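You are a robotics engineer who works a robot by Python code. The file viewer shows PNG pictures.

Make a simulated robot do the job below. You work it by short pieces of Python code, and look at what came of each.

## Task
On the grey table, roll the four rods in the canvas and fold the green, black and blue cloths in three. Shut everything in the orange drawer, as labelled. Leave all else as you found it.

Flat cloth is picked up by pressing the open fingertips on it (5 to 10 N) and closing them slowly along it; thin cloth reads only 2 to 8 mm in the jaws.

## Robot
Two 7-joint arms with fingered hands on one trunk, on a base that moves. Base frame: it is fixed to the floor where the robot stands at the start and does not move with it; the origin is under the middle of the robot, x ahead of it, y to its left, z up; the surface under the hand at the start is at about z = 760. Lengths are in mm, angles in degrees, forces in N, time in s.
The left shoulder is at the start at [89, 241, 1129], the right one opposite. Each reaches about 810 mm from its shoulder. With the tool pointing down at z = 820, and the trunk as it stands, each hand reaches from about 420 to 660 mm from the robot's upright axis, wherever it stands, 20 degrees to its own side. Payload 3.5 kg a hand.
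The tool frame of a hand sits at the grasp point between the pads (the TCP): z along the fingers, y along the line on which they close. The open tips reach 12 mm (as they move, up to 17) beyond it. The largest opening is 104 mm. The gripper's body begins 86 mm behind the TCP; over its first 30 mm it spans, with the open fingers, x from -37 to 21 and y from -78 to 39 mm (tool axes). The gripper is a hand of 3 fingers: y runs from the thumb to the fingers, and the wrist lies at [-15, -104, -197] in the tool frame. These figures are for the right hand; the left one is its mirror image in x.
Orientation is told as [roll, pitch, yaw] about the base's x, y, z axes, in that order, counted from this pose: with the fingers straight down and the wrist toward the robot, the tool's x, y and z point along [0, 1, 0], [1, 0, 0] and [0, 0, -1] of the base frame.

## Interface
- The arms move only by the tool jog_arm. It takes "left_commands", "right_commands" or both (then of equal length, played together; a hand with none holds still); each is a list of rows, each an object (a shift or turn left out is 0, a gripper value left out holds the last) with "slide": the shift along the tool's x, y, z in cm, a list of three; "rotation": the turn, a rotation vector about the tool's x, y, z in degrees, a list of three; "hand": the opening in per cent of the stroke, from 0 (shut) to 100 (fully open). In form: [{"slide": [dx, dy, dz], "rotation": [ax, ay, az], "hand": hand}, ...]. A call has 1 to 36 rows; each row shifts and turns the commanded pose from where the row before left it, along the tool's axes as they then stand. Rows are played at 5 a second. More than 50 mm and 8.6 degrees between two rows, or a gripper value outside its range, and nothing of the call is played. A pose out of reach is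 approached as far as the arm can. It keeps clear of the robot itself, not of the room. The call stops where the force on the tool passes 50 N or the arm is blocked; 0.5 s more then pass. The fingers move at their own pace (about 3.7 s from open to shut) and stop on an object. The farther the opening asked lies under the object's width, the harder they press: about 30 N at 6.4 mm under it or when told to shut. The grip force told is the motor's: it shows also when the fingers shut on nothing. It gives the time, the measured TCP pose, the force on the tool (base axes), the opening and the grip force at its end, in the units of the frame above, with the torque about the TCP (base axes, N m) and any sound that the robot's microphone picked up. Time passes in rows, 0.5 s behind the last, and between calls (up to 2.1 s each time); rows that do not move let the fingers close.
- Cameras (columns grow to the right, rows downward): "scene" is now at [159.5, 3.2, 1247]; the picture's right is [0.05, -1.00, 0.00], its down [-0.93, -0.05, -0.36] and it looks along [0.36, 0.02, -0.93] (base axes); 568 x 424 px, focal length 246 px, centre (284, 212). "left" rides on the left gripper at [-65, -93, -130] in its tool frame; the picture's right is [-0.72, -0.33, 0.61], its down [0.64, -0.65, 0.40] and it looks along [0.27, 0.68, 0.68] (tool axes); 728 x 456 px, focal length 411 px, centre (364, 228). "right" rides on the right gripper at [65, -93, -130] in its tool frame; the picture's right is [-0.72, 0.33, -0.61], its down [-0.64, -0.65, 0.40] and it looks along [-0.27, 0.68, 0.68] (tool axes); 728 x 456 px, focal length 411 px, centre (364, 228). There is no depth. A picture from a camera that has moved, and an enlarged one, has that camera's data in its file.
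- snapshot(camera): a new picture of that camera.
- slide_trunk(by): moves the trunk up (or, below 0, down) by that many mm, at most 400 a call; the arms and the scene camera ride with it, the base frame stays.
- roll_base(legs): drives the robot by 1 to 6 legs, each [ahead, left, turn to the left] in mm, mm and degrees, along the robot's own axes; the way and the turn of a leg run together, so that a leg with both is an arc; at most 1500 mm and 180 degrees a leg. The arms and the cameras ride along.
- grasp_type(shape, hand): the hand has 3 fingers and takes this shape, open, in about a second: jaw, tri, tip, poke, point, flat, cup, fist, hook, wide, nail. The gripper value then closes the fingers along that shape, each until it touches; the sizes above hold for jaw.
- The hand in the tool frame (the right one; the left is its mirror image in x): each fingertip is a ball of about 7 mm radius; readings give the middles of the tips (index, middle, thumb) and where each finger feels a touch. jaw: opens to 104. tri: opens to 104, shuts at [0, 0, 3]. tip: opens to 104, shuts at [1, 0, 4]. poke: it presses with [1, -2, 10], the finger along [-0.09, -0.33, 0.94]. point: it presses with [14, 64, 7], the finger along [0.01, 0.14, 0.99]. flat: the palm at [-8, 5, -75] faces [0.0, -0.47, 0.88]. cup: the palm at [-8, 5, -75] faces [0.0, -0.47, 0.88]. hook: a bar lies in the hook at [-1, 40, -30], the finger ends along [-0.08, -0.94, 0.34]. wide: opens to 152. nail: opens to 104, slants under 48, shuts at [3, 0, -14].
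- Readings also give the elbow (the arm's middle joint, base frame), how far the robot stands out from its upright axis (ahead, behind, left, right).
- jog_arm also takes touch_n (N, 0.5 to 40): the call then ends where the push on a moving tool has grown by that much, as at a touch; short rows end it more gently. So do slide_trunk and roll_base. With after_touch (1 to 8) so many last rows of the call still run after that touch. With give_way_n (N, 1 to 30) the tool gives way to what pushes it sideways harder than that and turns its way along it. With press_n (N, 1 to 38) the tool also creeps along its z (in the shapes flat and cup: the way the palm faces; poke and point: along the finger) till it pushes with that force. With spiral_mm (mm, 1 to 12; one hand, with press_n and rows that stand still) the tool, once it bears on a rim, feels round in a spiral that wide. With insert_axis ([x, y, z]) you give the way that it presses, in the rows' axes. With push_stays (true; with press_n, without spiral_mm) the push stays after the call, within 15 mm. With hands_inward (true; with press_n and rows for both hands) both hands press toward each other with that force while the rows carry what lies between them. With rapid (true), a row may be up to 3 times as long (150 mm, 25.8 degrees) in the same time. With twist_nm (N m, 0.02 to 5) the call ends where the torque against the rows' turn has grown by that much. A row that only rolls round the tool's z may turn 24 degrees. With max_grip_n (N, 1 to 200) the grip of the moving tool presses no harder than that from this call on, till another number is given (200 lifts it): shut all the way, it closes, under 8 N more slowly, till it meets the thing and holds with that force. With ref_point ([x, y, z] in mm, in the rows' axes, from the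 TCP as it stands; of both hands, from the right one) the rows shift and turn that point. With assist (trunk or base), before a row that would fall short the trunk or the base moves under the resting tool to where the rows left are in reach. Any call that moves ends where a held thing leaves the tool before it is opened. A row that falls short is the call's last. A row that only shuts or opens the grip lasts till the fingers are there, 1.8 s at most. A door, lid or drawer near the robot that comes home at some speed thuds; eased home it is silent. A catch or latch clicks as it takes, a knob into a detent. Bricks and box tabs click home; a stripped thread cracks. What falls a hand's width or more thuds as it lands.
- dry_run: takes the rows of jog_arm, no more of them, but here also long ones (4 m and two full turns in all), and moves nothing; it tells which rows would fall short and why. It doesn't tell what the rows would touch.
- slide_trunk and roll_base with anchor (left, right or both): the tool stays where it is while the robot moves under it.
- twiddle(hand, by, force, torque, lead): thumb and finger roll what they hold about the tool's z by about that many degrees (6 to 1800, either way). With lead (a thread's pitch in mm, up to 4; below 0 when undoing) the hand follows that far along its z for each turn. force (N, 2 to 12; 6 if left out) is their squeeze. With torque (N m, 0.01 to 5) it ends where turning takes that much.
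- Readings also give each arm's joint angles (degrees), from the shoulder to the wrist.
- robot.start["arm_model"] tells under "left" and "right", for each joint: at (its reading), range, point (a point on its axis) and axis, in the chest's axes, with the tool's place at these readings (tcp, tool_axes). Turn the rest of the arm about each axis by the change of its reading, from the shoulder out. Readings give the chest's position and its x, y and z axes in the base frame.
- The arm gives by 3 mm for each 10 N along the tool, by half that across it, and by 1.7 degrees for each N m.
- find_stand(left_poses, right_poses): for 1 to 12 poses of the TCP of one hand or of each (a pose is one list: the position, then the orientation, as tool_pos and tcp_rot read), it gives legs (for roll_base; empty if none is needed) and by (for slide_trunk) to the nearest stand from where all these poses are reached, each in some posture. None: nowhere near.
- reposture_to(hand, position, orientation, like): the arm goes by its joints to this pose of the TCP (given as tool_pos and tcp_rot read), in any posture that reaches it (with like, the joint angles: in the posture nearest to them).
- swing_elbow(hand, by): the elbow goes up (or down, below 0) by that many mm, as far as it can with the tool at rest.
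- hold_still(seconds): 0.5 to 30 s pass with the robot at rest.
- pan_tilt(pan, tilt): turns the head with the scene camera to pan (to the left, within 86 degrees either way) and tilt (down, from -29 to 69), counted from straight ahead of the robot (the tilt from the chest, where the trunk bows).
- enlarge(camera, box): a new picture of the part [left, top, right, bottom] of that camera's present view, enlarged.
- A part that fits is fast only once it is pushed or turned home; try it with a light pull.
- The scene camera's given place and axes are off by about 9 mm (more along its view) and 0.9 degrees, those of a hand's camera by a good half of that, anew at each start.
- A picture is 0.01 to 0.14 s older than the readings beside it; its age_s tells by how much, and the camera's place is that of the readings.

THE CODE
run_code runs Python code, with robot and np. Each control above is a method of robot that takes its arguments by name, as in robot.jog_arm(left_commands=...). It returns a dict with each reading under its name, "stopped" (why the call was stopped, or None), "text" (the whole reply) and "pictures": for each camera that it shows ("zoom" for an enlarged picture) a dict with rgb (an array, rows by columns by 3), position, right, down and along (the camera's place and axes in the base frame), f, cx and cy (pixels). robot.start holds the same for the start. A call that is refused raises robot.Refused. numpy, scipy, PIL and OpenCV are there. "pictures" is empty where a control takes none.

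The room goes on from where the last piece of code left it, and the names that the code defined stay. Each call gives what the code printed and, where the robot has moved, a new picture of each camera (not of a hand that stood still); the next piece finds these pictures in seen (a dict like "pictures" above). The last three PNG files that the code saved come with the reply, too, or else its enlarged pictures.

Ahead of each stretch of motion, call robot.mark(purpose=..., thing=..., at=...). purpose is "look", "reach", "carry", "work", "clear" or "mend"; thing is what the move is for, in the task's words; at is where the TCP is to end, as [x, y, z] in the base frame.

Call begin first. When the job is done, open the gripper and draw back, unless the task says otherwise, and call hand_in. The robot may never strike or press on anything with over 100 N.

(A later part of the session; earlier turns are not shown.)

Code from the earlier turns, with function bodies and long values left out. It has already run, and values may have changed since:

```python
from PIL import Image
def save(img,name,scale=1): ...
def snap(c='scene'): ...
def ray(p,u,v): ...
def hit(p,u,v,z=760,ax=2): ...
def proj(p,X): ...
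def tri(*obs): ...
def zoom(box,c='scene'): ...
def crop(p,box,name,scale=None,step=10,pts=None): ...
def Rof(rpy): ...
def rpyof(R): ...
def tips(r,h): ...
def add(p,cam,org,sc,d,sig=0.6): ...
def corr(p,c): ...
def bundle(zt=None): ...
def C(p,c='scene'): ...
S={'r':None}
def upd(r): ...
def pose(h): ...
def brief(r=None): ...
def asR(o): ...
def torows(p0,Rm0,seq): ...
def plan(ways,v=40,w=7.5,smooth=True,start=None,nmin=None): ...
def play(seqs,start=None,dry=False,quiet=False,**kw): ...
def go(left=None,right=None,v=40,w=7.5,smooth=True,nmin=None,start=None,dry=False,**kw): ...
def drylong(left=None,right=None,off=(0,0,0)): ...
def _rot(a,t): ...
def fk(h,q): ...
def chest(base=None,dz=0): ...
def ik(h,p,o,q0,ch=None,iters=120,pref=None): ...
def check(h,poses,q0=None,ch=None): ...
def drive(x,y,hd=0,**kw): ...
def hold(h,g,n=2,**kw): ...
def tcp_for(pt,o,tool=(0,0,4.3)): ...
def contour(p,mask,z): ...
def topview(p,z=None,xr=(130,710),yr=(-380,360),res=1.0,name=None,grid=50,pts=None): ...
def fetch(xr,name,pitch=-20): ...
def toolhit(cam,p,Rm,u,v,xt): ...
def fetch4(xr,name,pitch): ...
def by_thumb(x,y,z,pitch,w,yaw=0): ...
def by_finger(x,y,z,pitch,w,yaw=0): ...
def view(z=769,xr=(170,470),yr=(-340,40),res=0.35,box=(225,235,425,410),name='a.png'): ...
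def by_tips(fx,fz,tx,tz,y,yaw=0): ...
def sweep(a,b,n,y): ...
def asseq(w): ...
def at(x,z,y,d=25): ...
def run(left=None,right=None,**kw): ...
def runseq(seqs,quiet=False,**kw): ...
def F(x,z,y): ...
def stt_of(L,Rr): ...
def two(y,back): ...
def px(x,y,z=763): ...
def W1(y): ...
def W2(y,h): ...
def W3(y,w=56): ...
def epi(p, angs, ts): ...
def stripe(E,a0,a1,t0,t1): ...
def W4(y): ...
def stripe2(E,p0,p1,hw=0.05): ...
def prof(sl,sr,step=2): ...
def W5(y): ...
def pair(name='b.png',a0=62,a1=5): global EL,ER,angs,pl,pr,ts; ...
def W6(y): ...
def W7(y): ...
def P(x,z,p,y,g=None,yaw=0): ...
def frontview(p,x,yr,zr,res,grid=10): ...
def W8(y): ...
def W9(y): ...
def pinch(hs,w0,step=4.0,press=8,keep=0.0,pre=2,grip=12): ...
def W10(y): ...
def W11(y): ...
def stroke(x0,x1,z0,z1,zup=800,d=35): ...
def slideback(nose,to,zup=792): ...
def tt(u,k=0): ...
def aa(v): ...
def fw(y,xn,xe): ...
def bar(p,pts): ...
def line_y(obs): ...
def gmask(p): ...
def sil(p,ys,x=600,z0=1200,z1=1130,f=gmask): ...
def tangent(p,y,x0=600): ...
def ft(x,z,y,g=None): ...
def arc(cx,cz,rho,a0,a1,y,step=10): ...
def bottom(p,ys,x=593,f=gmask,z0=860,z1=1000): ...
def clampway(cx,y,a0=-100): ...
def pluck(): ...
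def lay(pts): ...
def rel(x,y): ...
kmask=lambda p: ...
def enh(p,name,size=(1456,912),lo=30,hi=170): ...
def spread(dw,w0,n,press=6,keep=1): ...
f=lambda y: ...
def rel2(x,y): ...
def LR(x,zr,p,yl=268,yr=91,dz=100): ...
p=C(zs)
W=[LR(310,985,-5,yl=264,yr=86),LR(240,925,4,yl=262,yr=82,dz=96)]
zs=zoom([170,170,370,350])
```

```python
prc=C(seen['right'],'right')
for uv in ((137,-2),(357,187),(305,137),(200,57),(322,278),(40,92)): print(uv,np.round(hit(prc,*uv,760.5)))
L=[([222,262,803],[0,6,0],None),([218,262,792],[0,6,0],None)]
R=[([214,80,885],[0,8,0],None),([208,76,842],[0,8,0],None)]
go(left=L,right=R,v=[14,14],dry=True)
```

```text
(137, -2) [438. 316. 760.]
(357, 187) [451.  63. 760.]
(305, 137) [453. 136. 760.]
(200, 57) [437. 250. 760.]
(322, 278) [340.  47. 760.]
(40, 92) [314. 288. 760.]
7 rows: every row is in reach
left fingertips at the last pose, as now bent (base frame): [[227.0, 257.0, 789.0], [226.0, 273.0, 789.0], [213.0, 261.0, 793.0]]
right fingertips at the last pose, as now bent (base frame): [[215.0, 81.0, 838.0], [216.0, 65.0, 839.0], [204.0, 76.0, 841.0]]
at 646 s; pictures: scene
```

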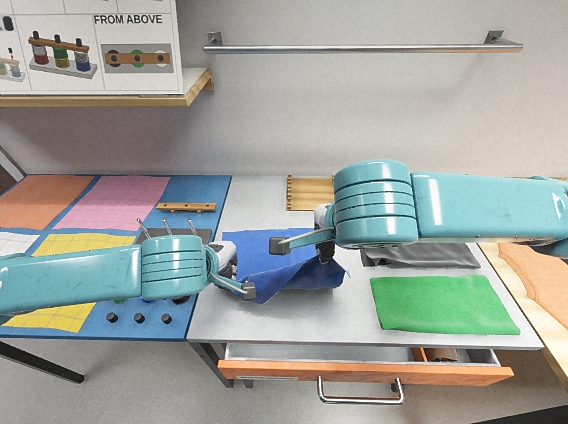

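```python
r=go(left=L,right=R,v=[14,14])
robot.mark(purpose='reach',thing='blue cloth (one-third line)',at=[322,275,850])
L=[([218,262,796],[0,5,0],30),([222,264,815],[0,4,0],37),([250,268,860],[0,0,0],37),([318,274,850],[0,0,4],37)]
R=[([208,76,846],[0,7,0],30),([212,77,858],[0,6,0],37),([250,80,880],[0,0,0],37),([333,82,850],[0,0,4],37)]
r=run(left=L,right=R,v=[5,10,22,26],nmin=[4,2,0,0])
zs=zoom([170,170,370,350]);topview(C(zs),z=761,xr=(140,560),yr=(-60,360),res=0.5,name='b.png',grid=20)
```

```text
t 647.7 stopped None base [-212.4, 131.8, 0.8] trunk [-231.0, 523.0]
  left [218.1, 261.7, 792.5] [0.3, 6.0, 0.0] F [-0.1, -1.0, 0.7] w 7.8 g 12.0 q [70.3, 40.8, -86.3, 127.6, 30.7, -88.6, 85.1] el [86.0, 551.0, 1009.0]
  right [208.2, 76.1, 840.8] [0.0, 7.9, 0.2] F [0.2, -0.4, 0.4] w 6.5 g 11.9 q [81.1, 27.6, -88.2, 126.3, 42.4, -97.8, 95.0] el [146.0, -219.0, 1039.0]
   > left joints allow a turn about the tool's z of: [240.0, -90.0]
   > right joints allow a turn about the tool's z of: [80.0, -250.0]
t 650.6 stopped None base [-212.4, 131.8, 0.8] trunk [-231.0, 523.0]
  left [318.2, 274.6, 850.0] [-0.1, 0.1, 4.2] F [-0.2, -1.6, 0.5] w 35.7 g 0.0 q [78.3, 38.4, -80.0, 114.7, 36.2, -85.3, 78.3] el [109.0, 541.0, 1040.0]
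  right [332.9, 82.1, 851.1] [0.1, 0.1, 4.1] F [0.5, -0.5, 0.8] w 37.4 g 0.1 q [84.9, 25.9, -87.2, 105.5, 39.0, -81.3, 78.9] el [155.0, -210.0, 1057.0]
   > left joints allow a turn about the tool's z of: [220.0, -110.0]
   > right joints allow a turn about the tool's z of: [130.0, -150.0]
at 651 s; pictures: scene, right, left, b.png
```

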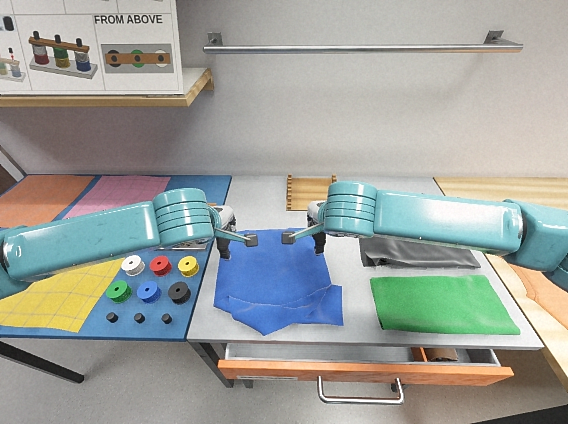

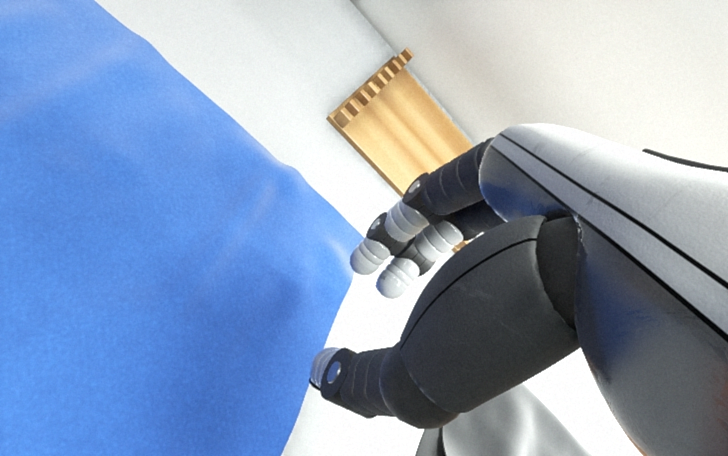

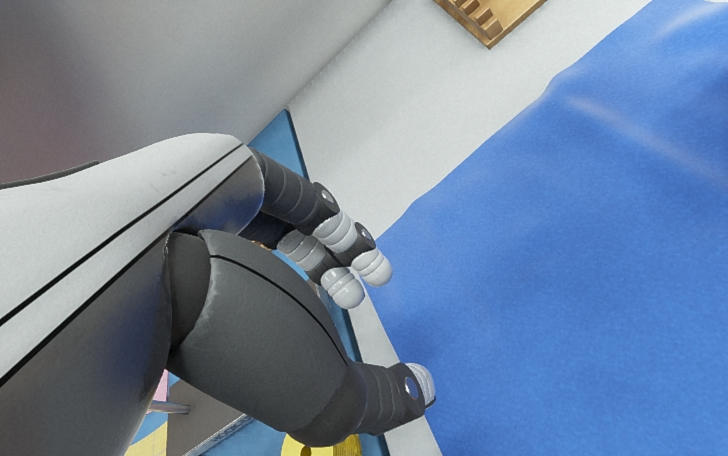

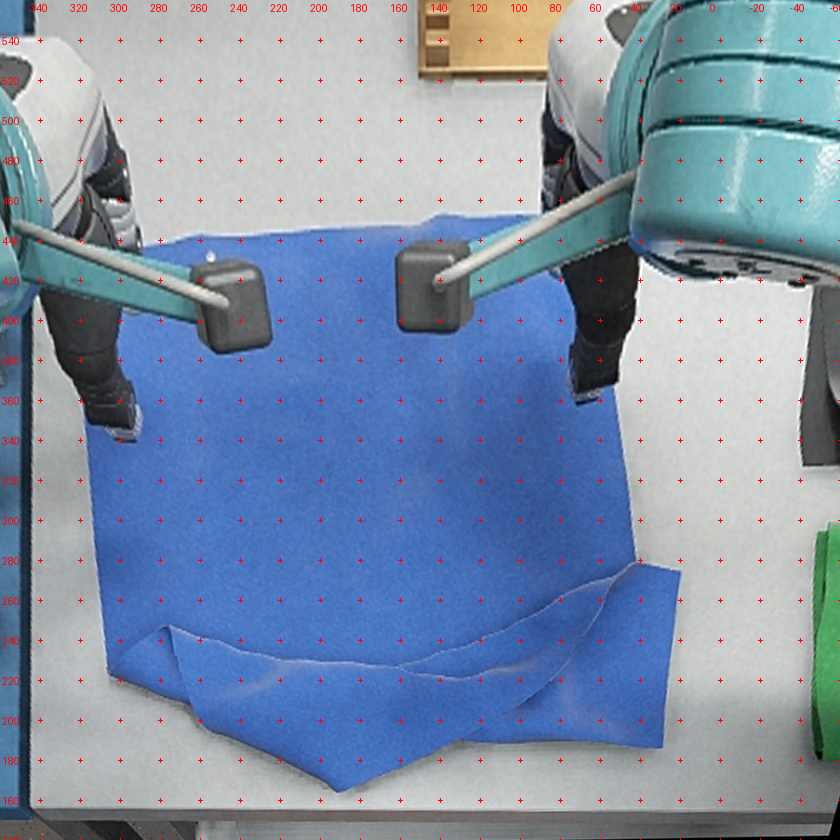

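```python
pl=C(seen['left'],'left');pr=C(seen['right'],'right')
print('L far',[np.round(hit(pl,*uv,760.5))[:2] for uv in ((385,237),(440,183),(500,130),(600,44),(640,8))])
print('L side',[np.round(hit(pl,*uv,760.5))[:2] for uv in ((370,297),(398,360),(440,452))])
print('R far',[np.round(hit(pr,*uv,760.5))[:2] for uv in ((100,10),(180,76),(240,128),(360,235))])
print('R side',[np.round(hit(pr,*uv,760.5))[:2] for uv in ((350,285),(325,345),(283,452))])
```

```text
L far [array([434., 296.]), array([442., 240.]), array([446., 186.]), array([451., 109.]), array([454.,  80.])]
L side [array([397., 325.]), array([346., 321.]), array([289., 316.])]
R far [array([435., 291.]), array([442., 235.]), array([446., 186.]), array([453.,  70.])]
R side [array([411.,  57.]), array([363.,  51.]), array([300.,  43.])]
at 651 s; pictures: none, as the robot has not moved
```

```python
Lp=by_tips(346,769.3,294,769,280,yaw=5);Rp=by_tips(362.5,769.3,310.5,769,85,yaw=5)
robot.mark(purpose='reach',thing='blue cloth (one-third line)',at=list(map(float,Lp[0])))
r=run(left=[(Lp[0]+[0,0,18],Lp[1],37),Lp],right=[(Rp[0]+[0,0,18],Rp[1],37),Rp],v=[26,9])
robot.mark(purpose='work',thing='blue cloth (pinch up)',at=[339,282,772])
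r=pinch(['left','right'],37,step=3.7,press=7,keep=1,grip=12);brief()
pL,RL=pose('left');pR,RR=pose('right')
r=go(left=[(pL+[0,0,14],RL,None),(pL+[-2,0,45],RL,None)],right=[(pR+[0,0,14],RR,None),(pR+[-2,0,45],RR,None)],v=[5,10])
```

```text
t 652.0 stopped None base [-212.3, 131.8, 0.8] trunk [-231.0, 523.0]
  left [320.2, 280.1, 773.1] [0.0, -0.9, 5.1] F [0.0, -0.6, 0.9] w 35.7 g 0.1 q [69.7, 37.5, -83.7, 108.5, 25.1, -77.4, 80.9] el [93.0, 537.0, 1003.0]
  right [337.1, 85.1, 772.8] [0.0, -1.1, 4.8] F [0.4, -0.5, 0.5] w 37.4 g 0.1 q [77.3, 23.9, -92.1, 98.3, 28.9, -72.9, 81.0] el [144.0, -200.0, 1018.0]
   > left joints allow a turn about the tool's z of: [60.0, -120.0]
   > right joints allow a turn about the tool's z of: [110.0, -50.0]
t 655.3 stopped None base [-212.3, 131.8, 0.8] trunk [-231.0, 523.0]
  left [339.2, 281.4, 770.7] [-0.2, -1.2, 5.0] F [-0.4, -0.9, 5.8] w 10.8 g 11.4 q [69.9, 36.2, -82.9, 103.9, 25.7, -74.5, 78.7] el [97.0, 531.0, 1003.0]
  right [355.8, 86.7, 770.7] [0.1, -1.2, 4.9] F [-1.3, -1.1, 7.5] w 6.8 g 11.5 q [77.4, 22.4, -91.2, 93.3, 29.8, -70.0, 78.4] el [146.0, -193.0, 1018.0]
   > left_mean force: [-1.83, -1.54, 7.2]
   > right_mean force: [-1.49, -0.68, 7.64]
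   > left joints allow a turn about the tool's z of: [150.0, -130.0]
   > right joints allow a turn about the tool's z of: [100.0, -50.0]
t 657.0 stopped None base [-212.3, 131.8, 0.8] trunk [-231.0, 523.0]
  left [336.9, 281.5, 812.2] [0.0, -0.9, 5.1] F [0.0, -1.3, -0.7] w 8.4 g 12.4 q [73.1, 37.3, -79.9, 108.6, 30.2, -80.1, 77.0] el [102.0, 537.0, 1019.0]
  right [354.6, 86.8, 811.8] [0.0, -1.1, 4.8] F [-0.3, -0.6, -0.1] w 4.6 g 12.5 q [80.6, 23.5, -88.3, 97.8, 33.8, -75.1, 76.7] el [151.0, -198.0, 1035.0]
   > left joints allow a turn about the tool's z of: [170.0, -120.0]
   > right joints allow a turn about the tool's z of: [110.0, -120.0]
at 657 s; pictures: scene, right, left
```

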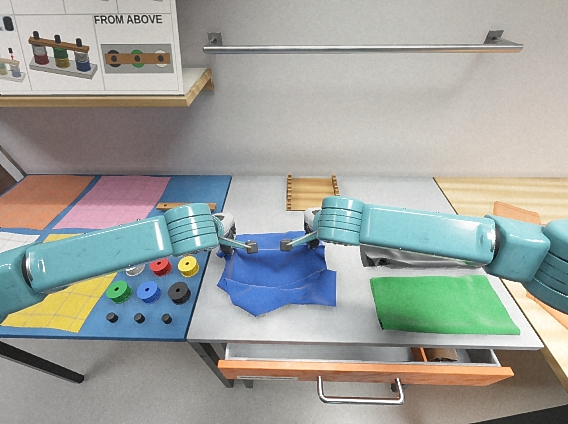

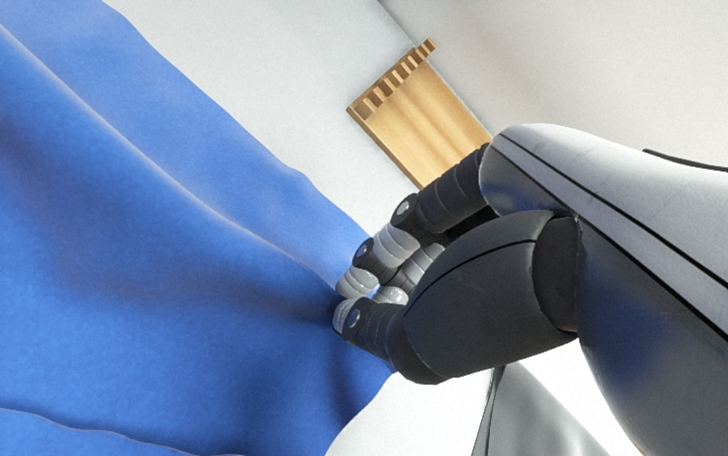

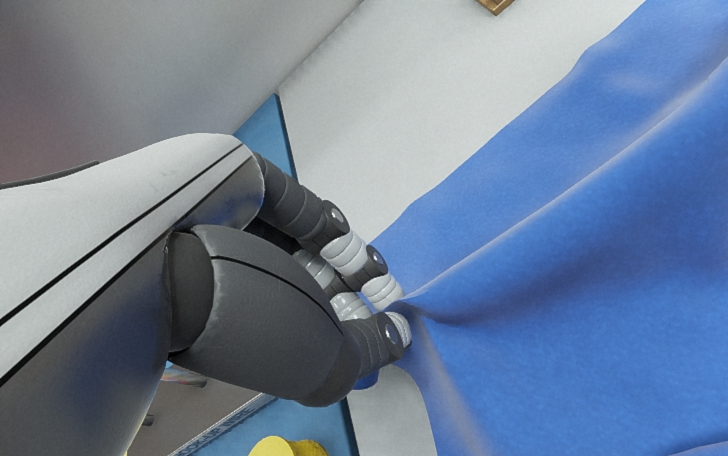

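```python
a=zoom([290,220,470,400],'left');b=zoom([260,220,440,400],'right')
enh(a,'a.png',size=(1092,684),lo=10,hi=200);enh(b,'b.png',size=(1092,684),lo=10,hi=200)
print(S['r']['left_fingertips'],S['r']['right_fingertips'])
```

```text
[[-6.2, 10.3, 2.9], [10.1, 9.7, 2.4], [-1.3, -5.0, 1.6]] [[6.6, 7.6, 3.5], [-10.2, 5.7, 1.6], [0.4, -4.0, 1.0]]
at 657 s; pictures: a.png, b.png
```

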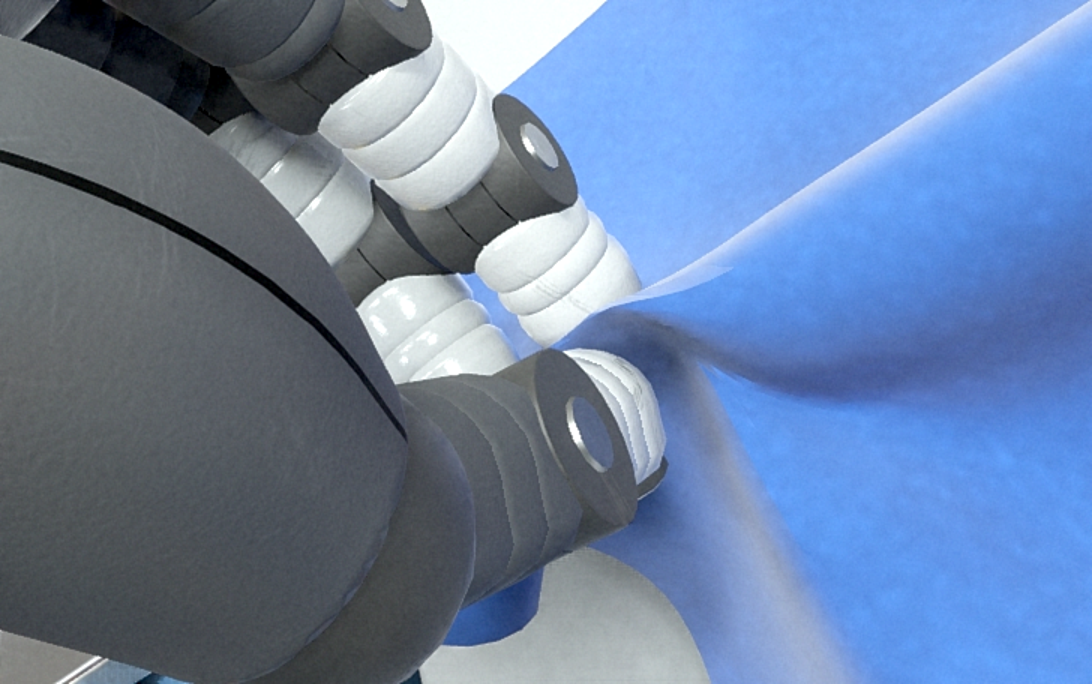

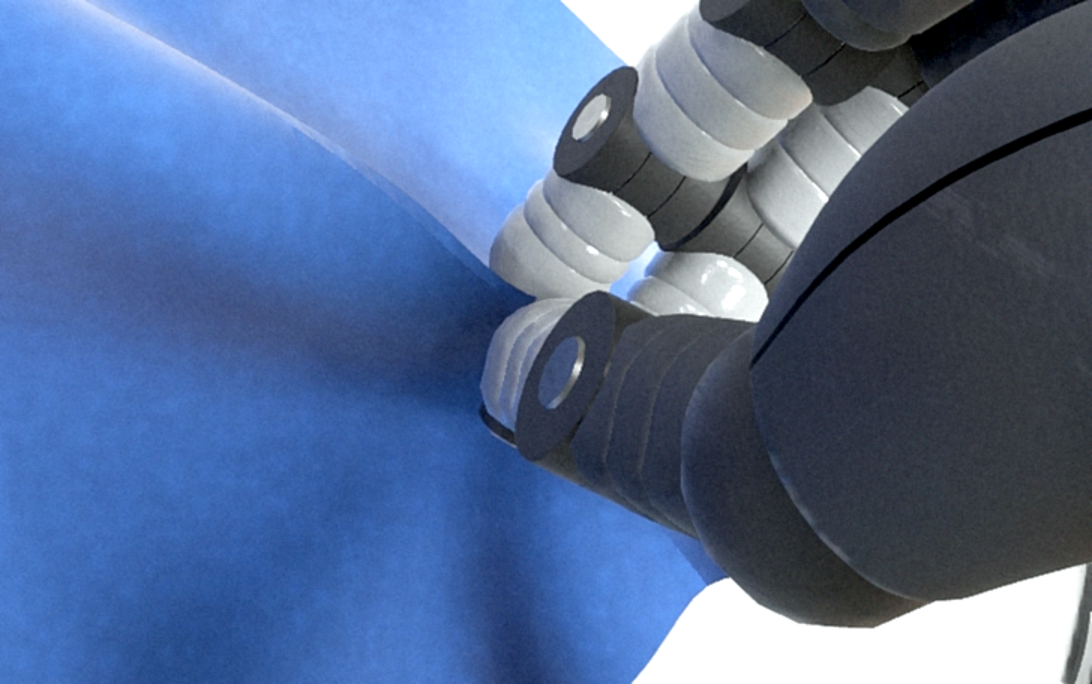

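```python
zs=zoom([170,170,370,350]);topview(C(zs),z=761,xr=(140,560),yr=(-60,360),res=0.5,name='b.png',grid=20)
pl=C(snap('left'),'left');pr=C(snap('right'),'right')
print('L far',[np.round(hit(pl,*uv,760.5))[:2] for uv in ((385,232),(440,178),(500,125),(620,22))])
print('R far',[np.round(hit(pr,*uv,760.5))[:2] for uv in ((110,5),(180,70),(240,125),(360,230))])
```

```text
L far [array([424., 288.]), array([432., 241.]), array([436., 196.]), array([441., 119.])]
R far [array([428., 272.]), array([431., 227.]), array([433., 185.]), array([442.,  90.])]
at 657 s; pictures: b.png
```

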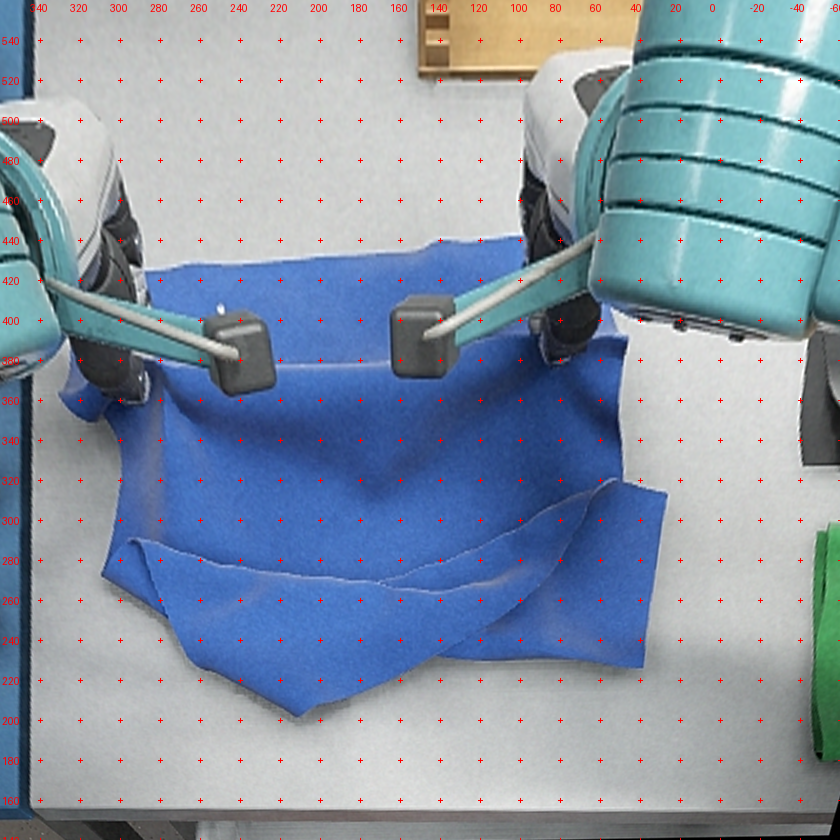

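```python
robot.mark(purpose='work',thing='blue cloth (fold in three)',at=[350,264,1045])
yL,yR=264,69
L=[([335,276,880],[0,-1,3],None),([335,268,960],[0,-3,1],None),([345,yL,1048],[0,-5,0],None)]
R=[([345,81,880],[0,-1,3],None),([338,73,960],[0,-3,1],None),([345,yR,1048],[0,-5,0],None)]
r=go(left=L,right=R,v=[13,17,15])
zs=zoom([190,100,380,310]);Image.fromarray(zs['rgb']).resize((1136,848),Image.BICUBIC).save('a.png')
```

```text
t 660.6 stopped None base [-212.4, 131.8, 0.8] trunk [-231.0, 523.0]
  left [345.2, 263.2, 1047.9] [0.3, -4.9, -0.2] F [-0.3, -1.1, 0.0] w 8.4 g 12.0 q [97.4, 33.6, -65.6, 110.8, 54.4, -98.0, 65.5] el [138.0, 522.0, 1129.0]
  right [345.0, 69.1, 1048.1] [0.0, -4.7, 0.2] F [0.1, 0.0, -0.2] w 4.6 g 12.4 q [103.4, 25.1, -73.3, 106.3, 55.6, -97.6, 74.0] el [165.0, -207.0, 1154.0]
   > left joints allow a turn about the tool's z of: [150.0, -140.0]
   > right joints allow a turn about the tool's z of: [120.0, -150.0]
at 661 s; pictures: scene, right, left, a.png
```

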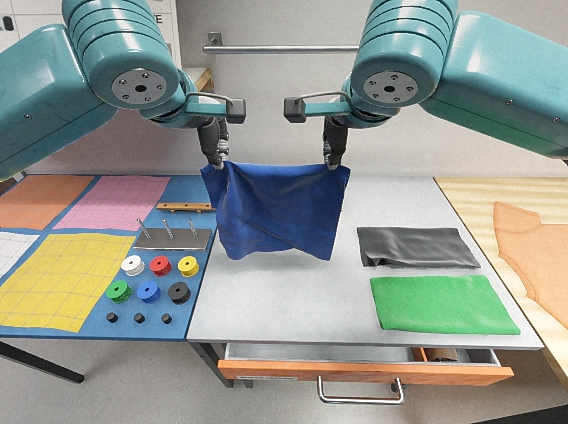

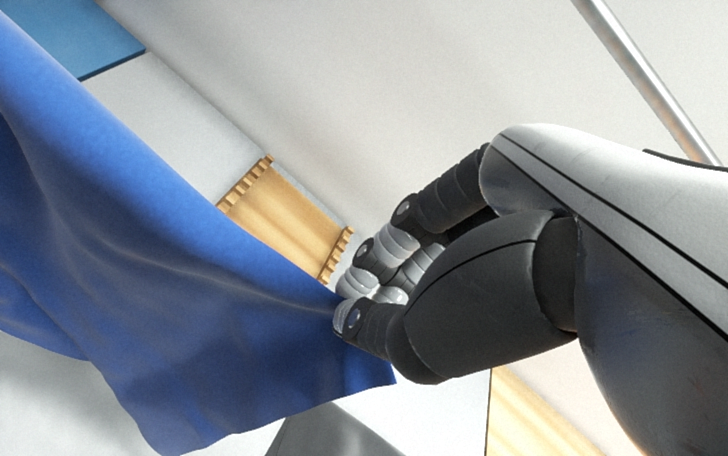

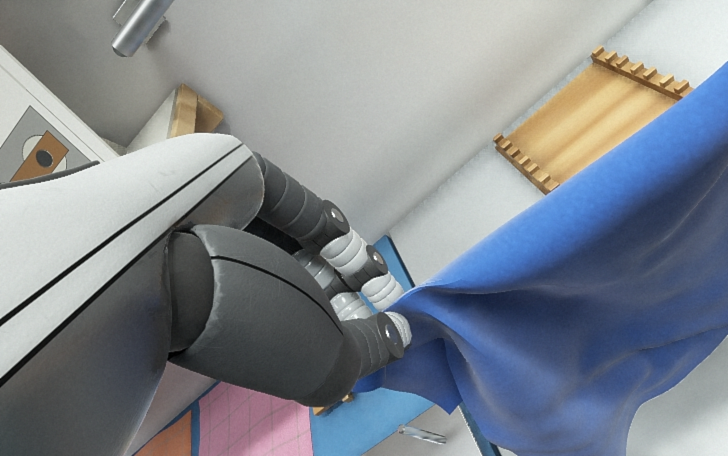

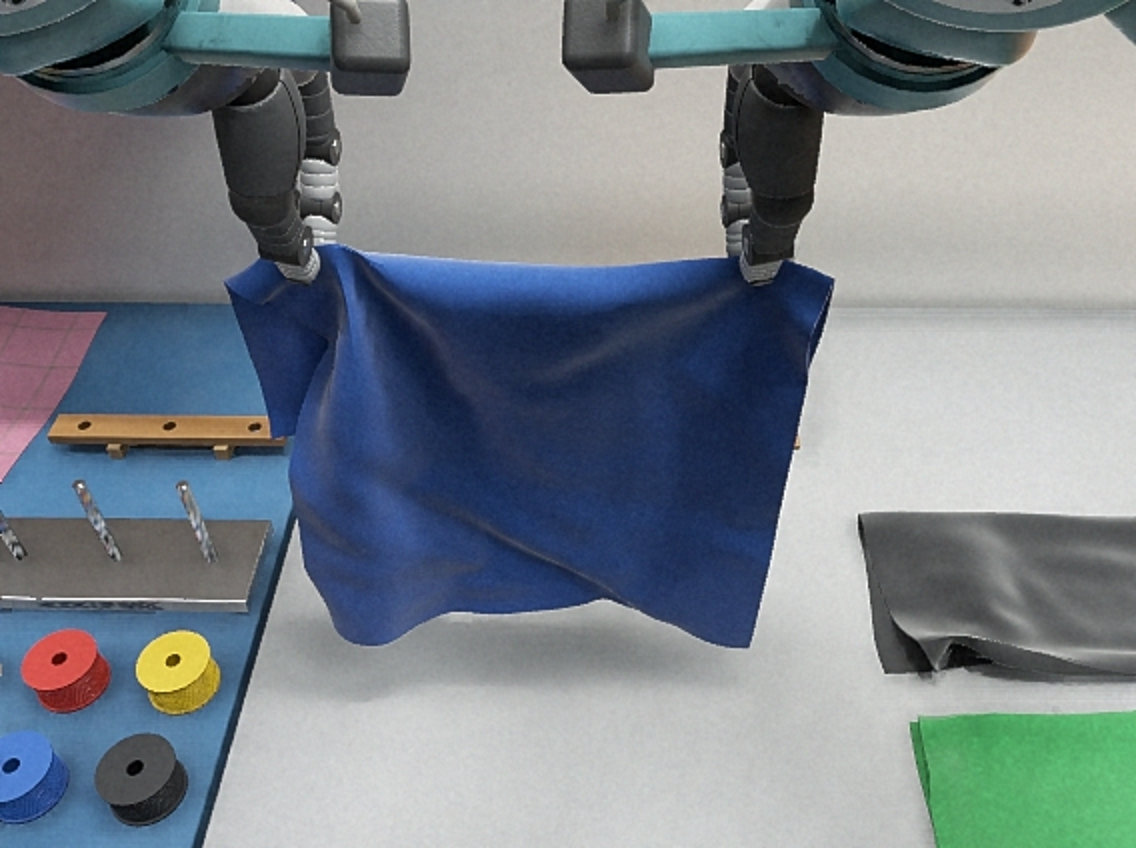

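```python
zs=zoom([190,100,380,310]);p=C(zs);Image.fromarray(zs['rgb']).resize((1136,848),Image.BICUBIC).save('a.png')
for nm,(u,v) in dict(e1=(292,470),e2=(305,570),BL=(340,635),b=(370,647),m1=(450,612),m2=(605,601),BR=(750,647),AL=(272,437),top=(228,283),topr=(834,280)).items():
    print(nm,[np.round(hit(p,u/2,v/2,x,0)) for x in (300,320,340,360,380)])
pl=C(snap('left'),'left');pr=C(snap('right'),'right')
enh(pl,'b.png',lo=10,hi=200);enh(pr,'c.png',lo=10,hi=200)
```

```text
e1 [array([300., 274., 963.]), array([320., 282., 943.]), array([340., 291., 922.]), array([360., 299., 901.]), array([380., 308., 880.])]
e2 [array([300., 282., 891.]), array([320., 291., 866.]), array([340., 300., 840.]), array([360., 309., 815.]), array([380., 318., 789.])]
BL [array([300., 274., 835.]), array([320., 282., 806.]), array([340., 291., 777.]), array([360., 299., 748.]), array([380., 308., 719.])]
b [array([300., 259., 824.]), array([320., 266., 794.]), array([340., 274., 764.]), array([360., 282., 734.]), array([380., 289., 705.])]
m1 [array([300., 212., 857.]), array([320., 216., 829.]), array([340., 221., 801.]), array([360., 225., 774.]), array([380., 230., 746.])]
m2 [array([300., 131., 868.]), array([320., 130., 841.]), array([340., 129., 814.]), array([360., 129., 787.]), array([380., 128., 760.])]
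BR [array([300.,  52., 828.]), array([320.,  46., 798.]), array([340.,  40., 768.]), array([360.,  34., 739.]), array([380.,  28., 709.])]
AL [array([300., 278., 984.]), array([320., 287., 964.]), array([340., 296., 945.]), array([360., 304., 926.]), array([380., 313., 906.])]
top [array([ 300.,  277., 1065.]), array([ 320.,  286., 1051.]), array([ 340.,  295., 1037.]), array([ 360.,  303., 1022.]), array([ 380.,  312., 1008.])]
topr [array([ 300.,   50., 1067.]), array([ 320.,   44., 1053.]), array([ 340.,   38., 1039.]), array([ 360.,   32., 1025.]), array([ 380.,   26., 1011.])]
at 662 s; pictures: a.png, b.png, c.png
```

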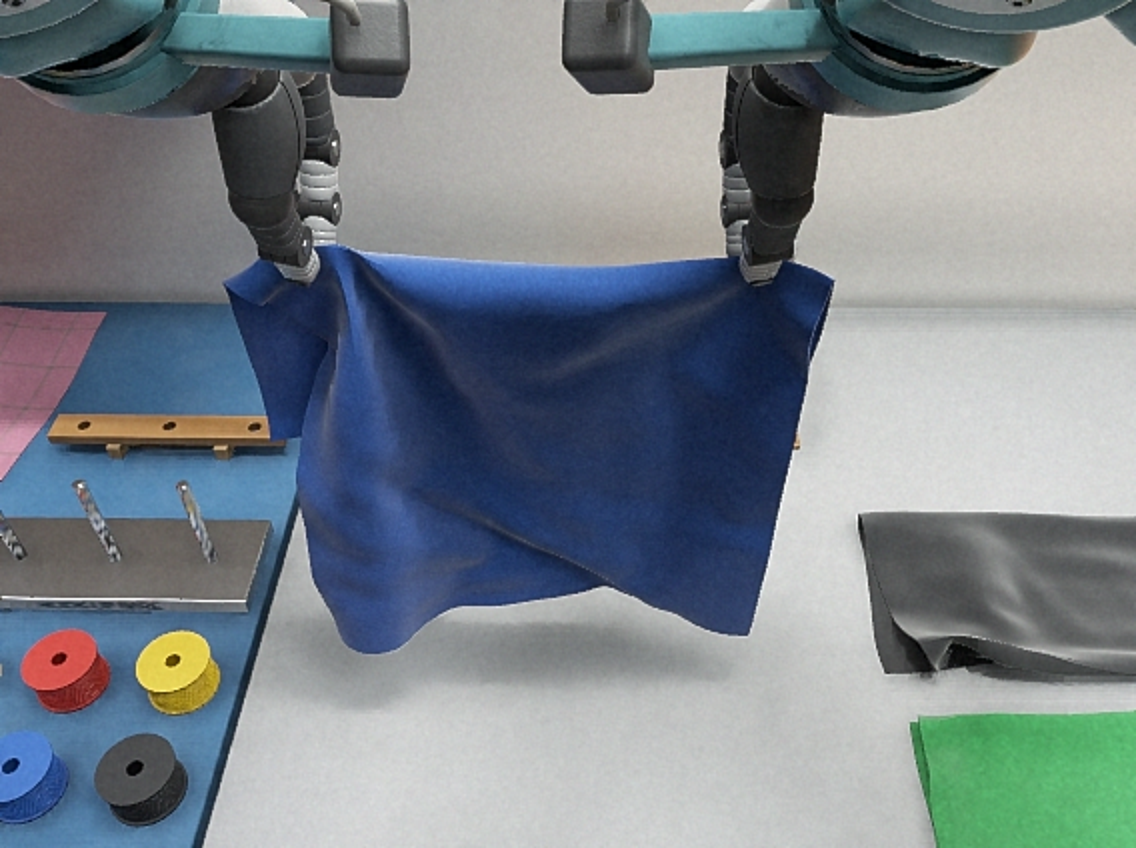

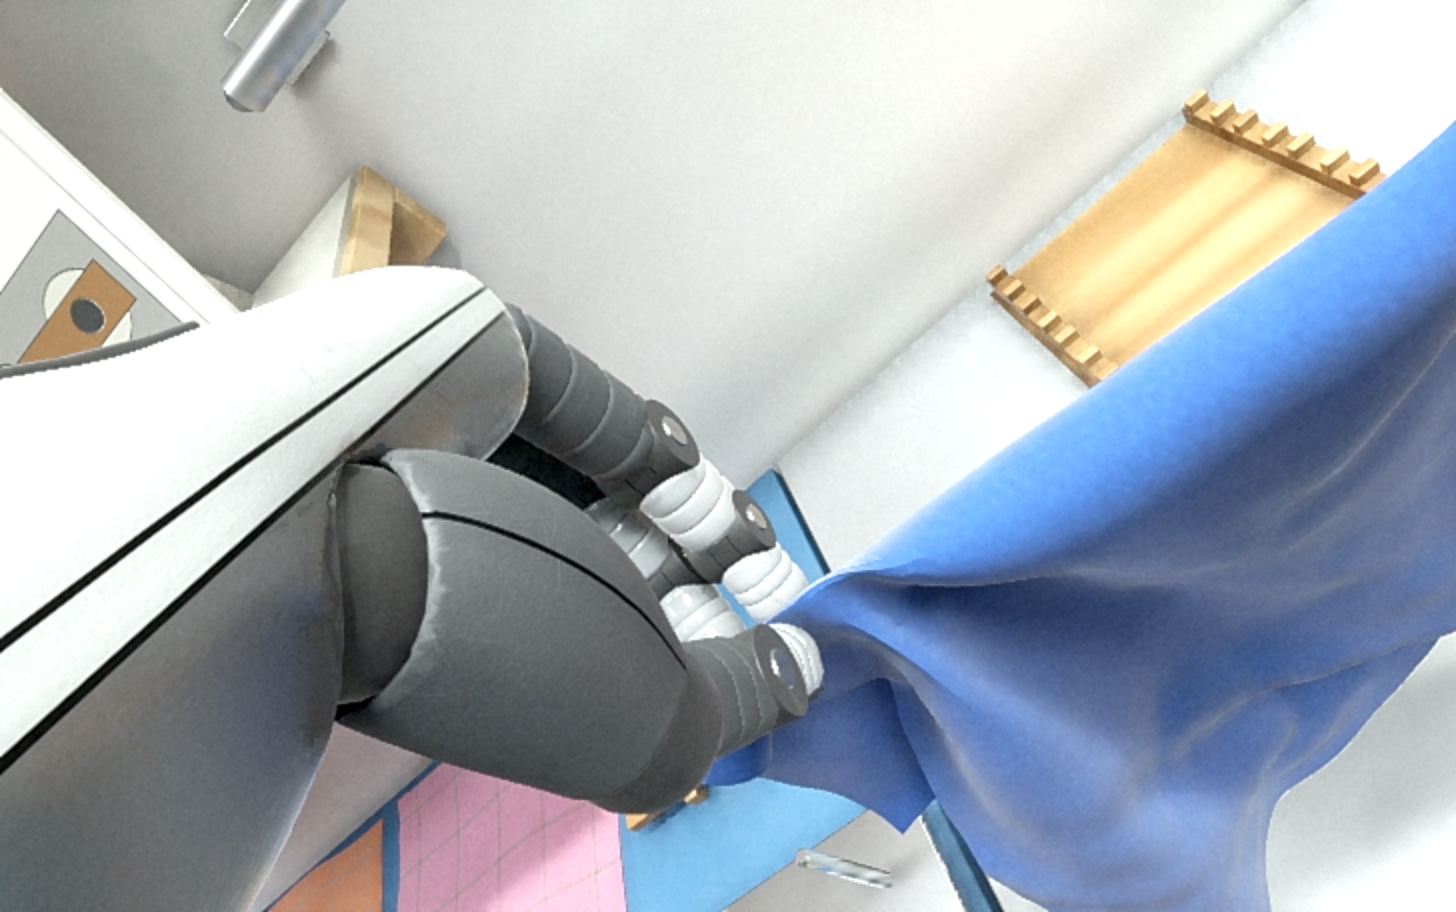

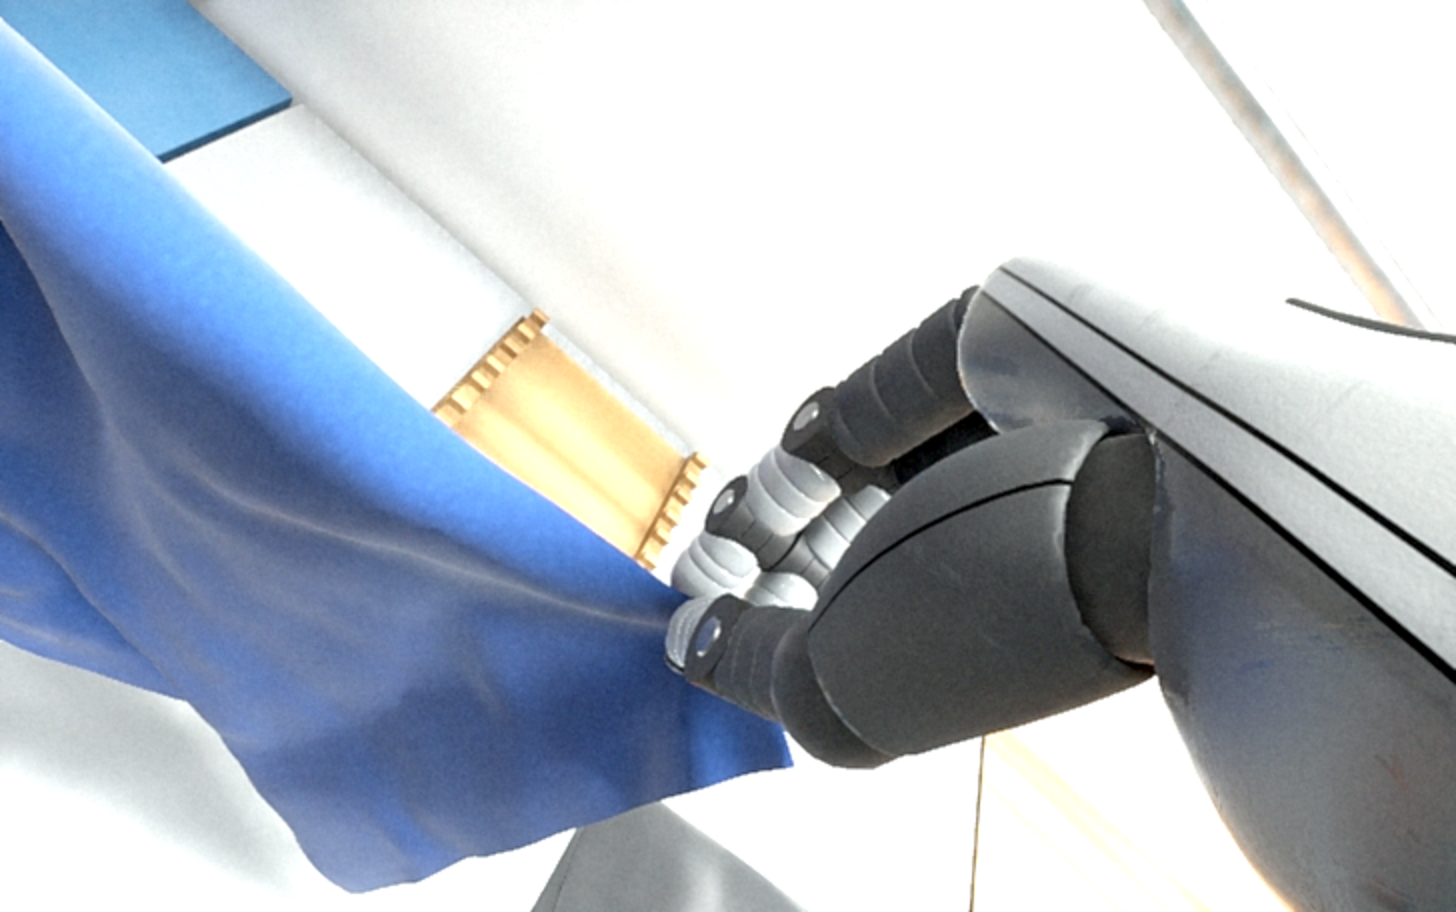

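```python
L,R=lay([(368,276,-6),(362,258,-5),(340,240,-3),(290,196,0),(222,130,3)])
go(left=L,right=R,v=[8,7,11,14,14],dry=True)
r=go(left=L,right=R,v=[8,7,11,14,14])
zs=zoom([170,170,370,350]);Image.fromarray(zs['rgb']).resize((1136,848),Image.BICUBIC).save('a.png')
topview(C(zs),z=761,xr=(140,560),yr=(-60,360),res=0.5,name='b.png',grid=20)
```

```text
20 rows: every row is in reach
left fingertips at the last pose, as now bent (base frame): [[233.0, 258.0, 889.0], [233.0, 275.0, 890.0], [218.0, 263.0, 892.0]]
right fingertips at the last pose, as now bent (base frame): [[231.0, 75.0, 888.0], [229.0, 59.0, 889.0], [219.0, 70.0, 891.0]]
t 666.9 stopped None base [-212.3, 131.8, 0.8] trunk [-231.0, 523.0]
  left [222.7, 264.1, 892.1] [-0.4, 2.8, 0.1] F [0.2, -1.0, 0.6] w 8.4 g 12.1 q [78.9, 41.5, -76.2, 135.6, 43.0, -98.7, 84.4] el [101.0, 555.0, 1048.0]
  right [222.6, 69.4, 891.0] [0.1, 2.6, 0.0] F [0.0, -0.1, 0.3] w 4.6 g 12.2 q [86.3, 28.6, -84.9, 130.0, 44.4, -101.6, 95.2] el [152.0, -224.0, 1066.0]
   > left joints allow a turn about the tool's z of: [250.0, -80.0]
   > right joints allow a turn about the tool's z of: [80.0, -250.0]
at 667 s; pictures: scene, right, left, a.png, b.png
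```

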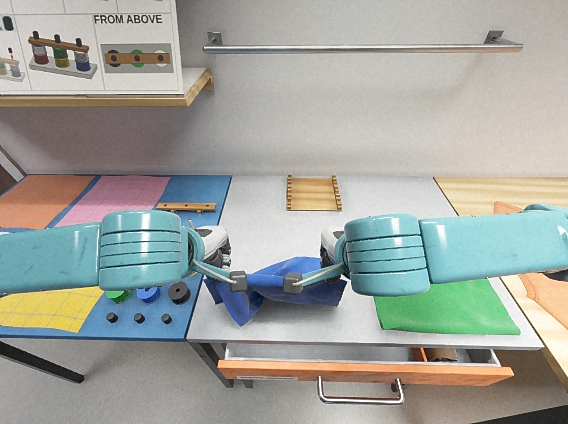

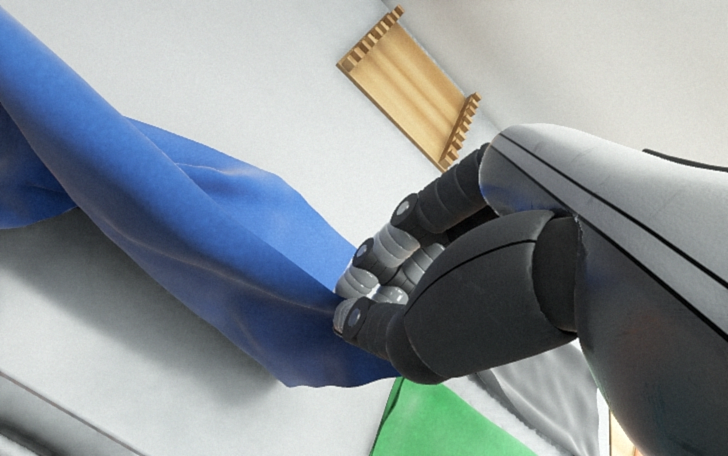

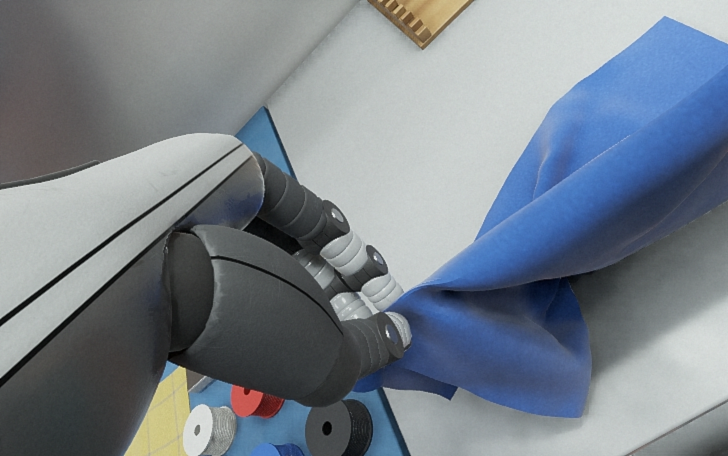

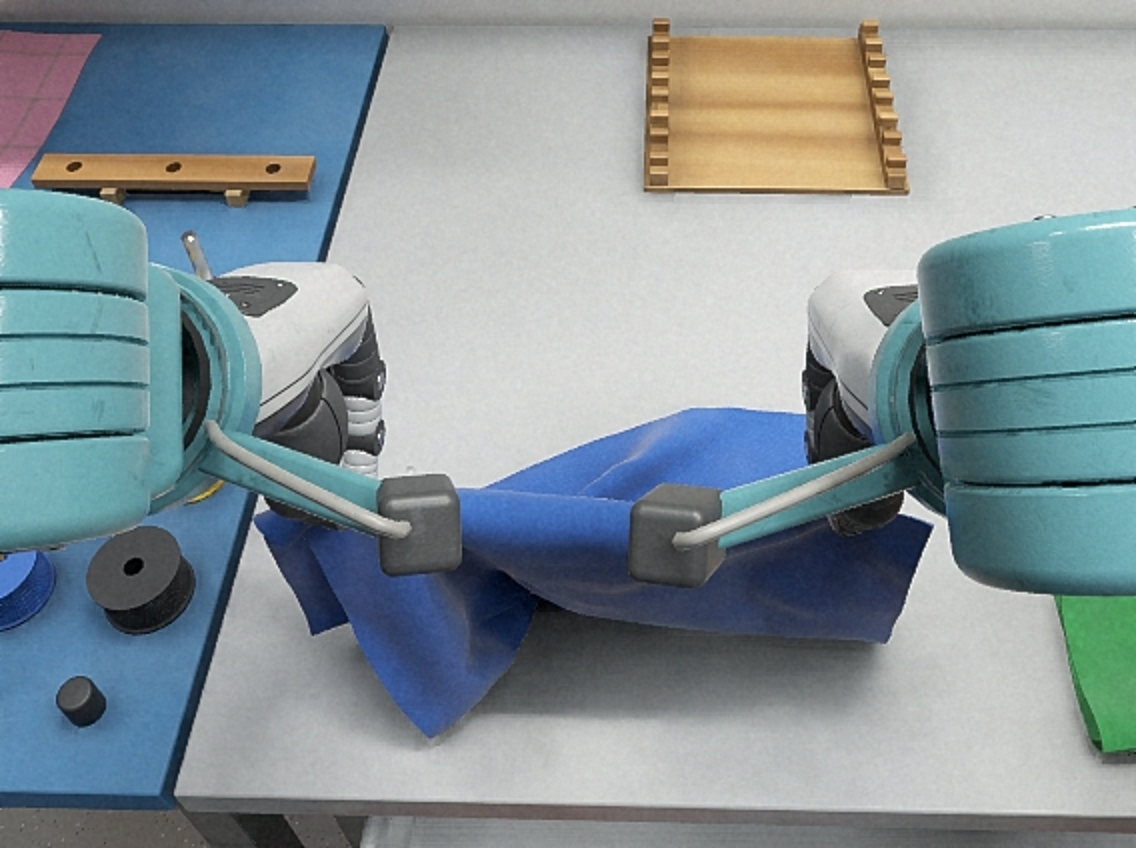

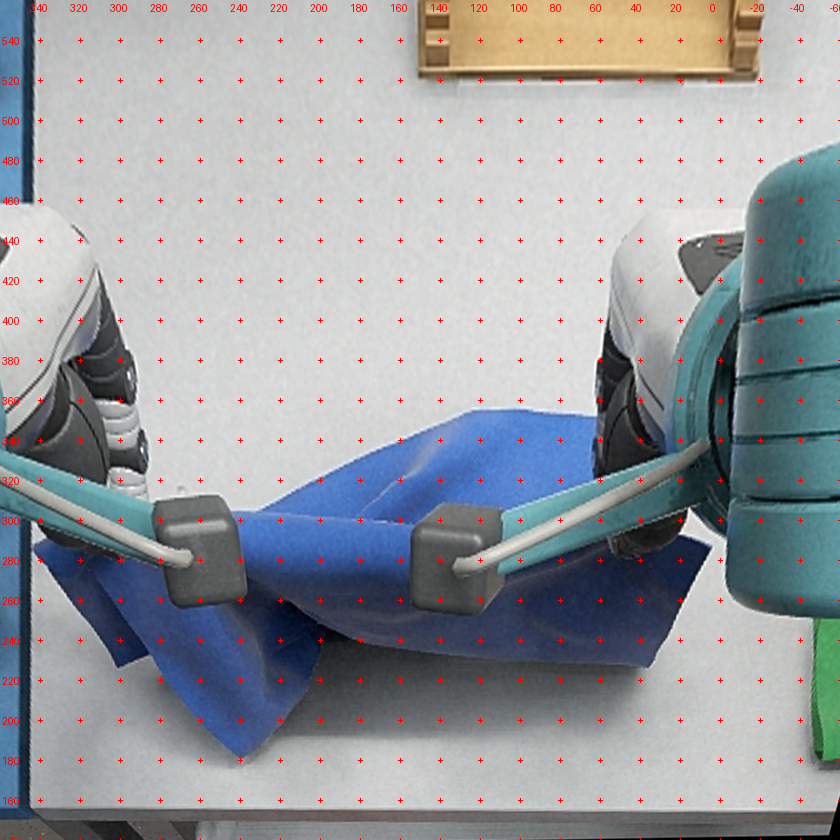

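```python
a=zoom([340,120,728,456],'left');enh(a,'a.png',lo=10,hi=220)
b=zoom([0,0,400,400],'right');enh(b,'b.png',lo=10,hi=240)
c=zoom([195,260,295,335]);enh(c,'c.png',size=(1136,848),lo=10,hi=220)
```

```text
at 669 s; pictures: a.png, b.png, c.png
```

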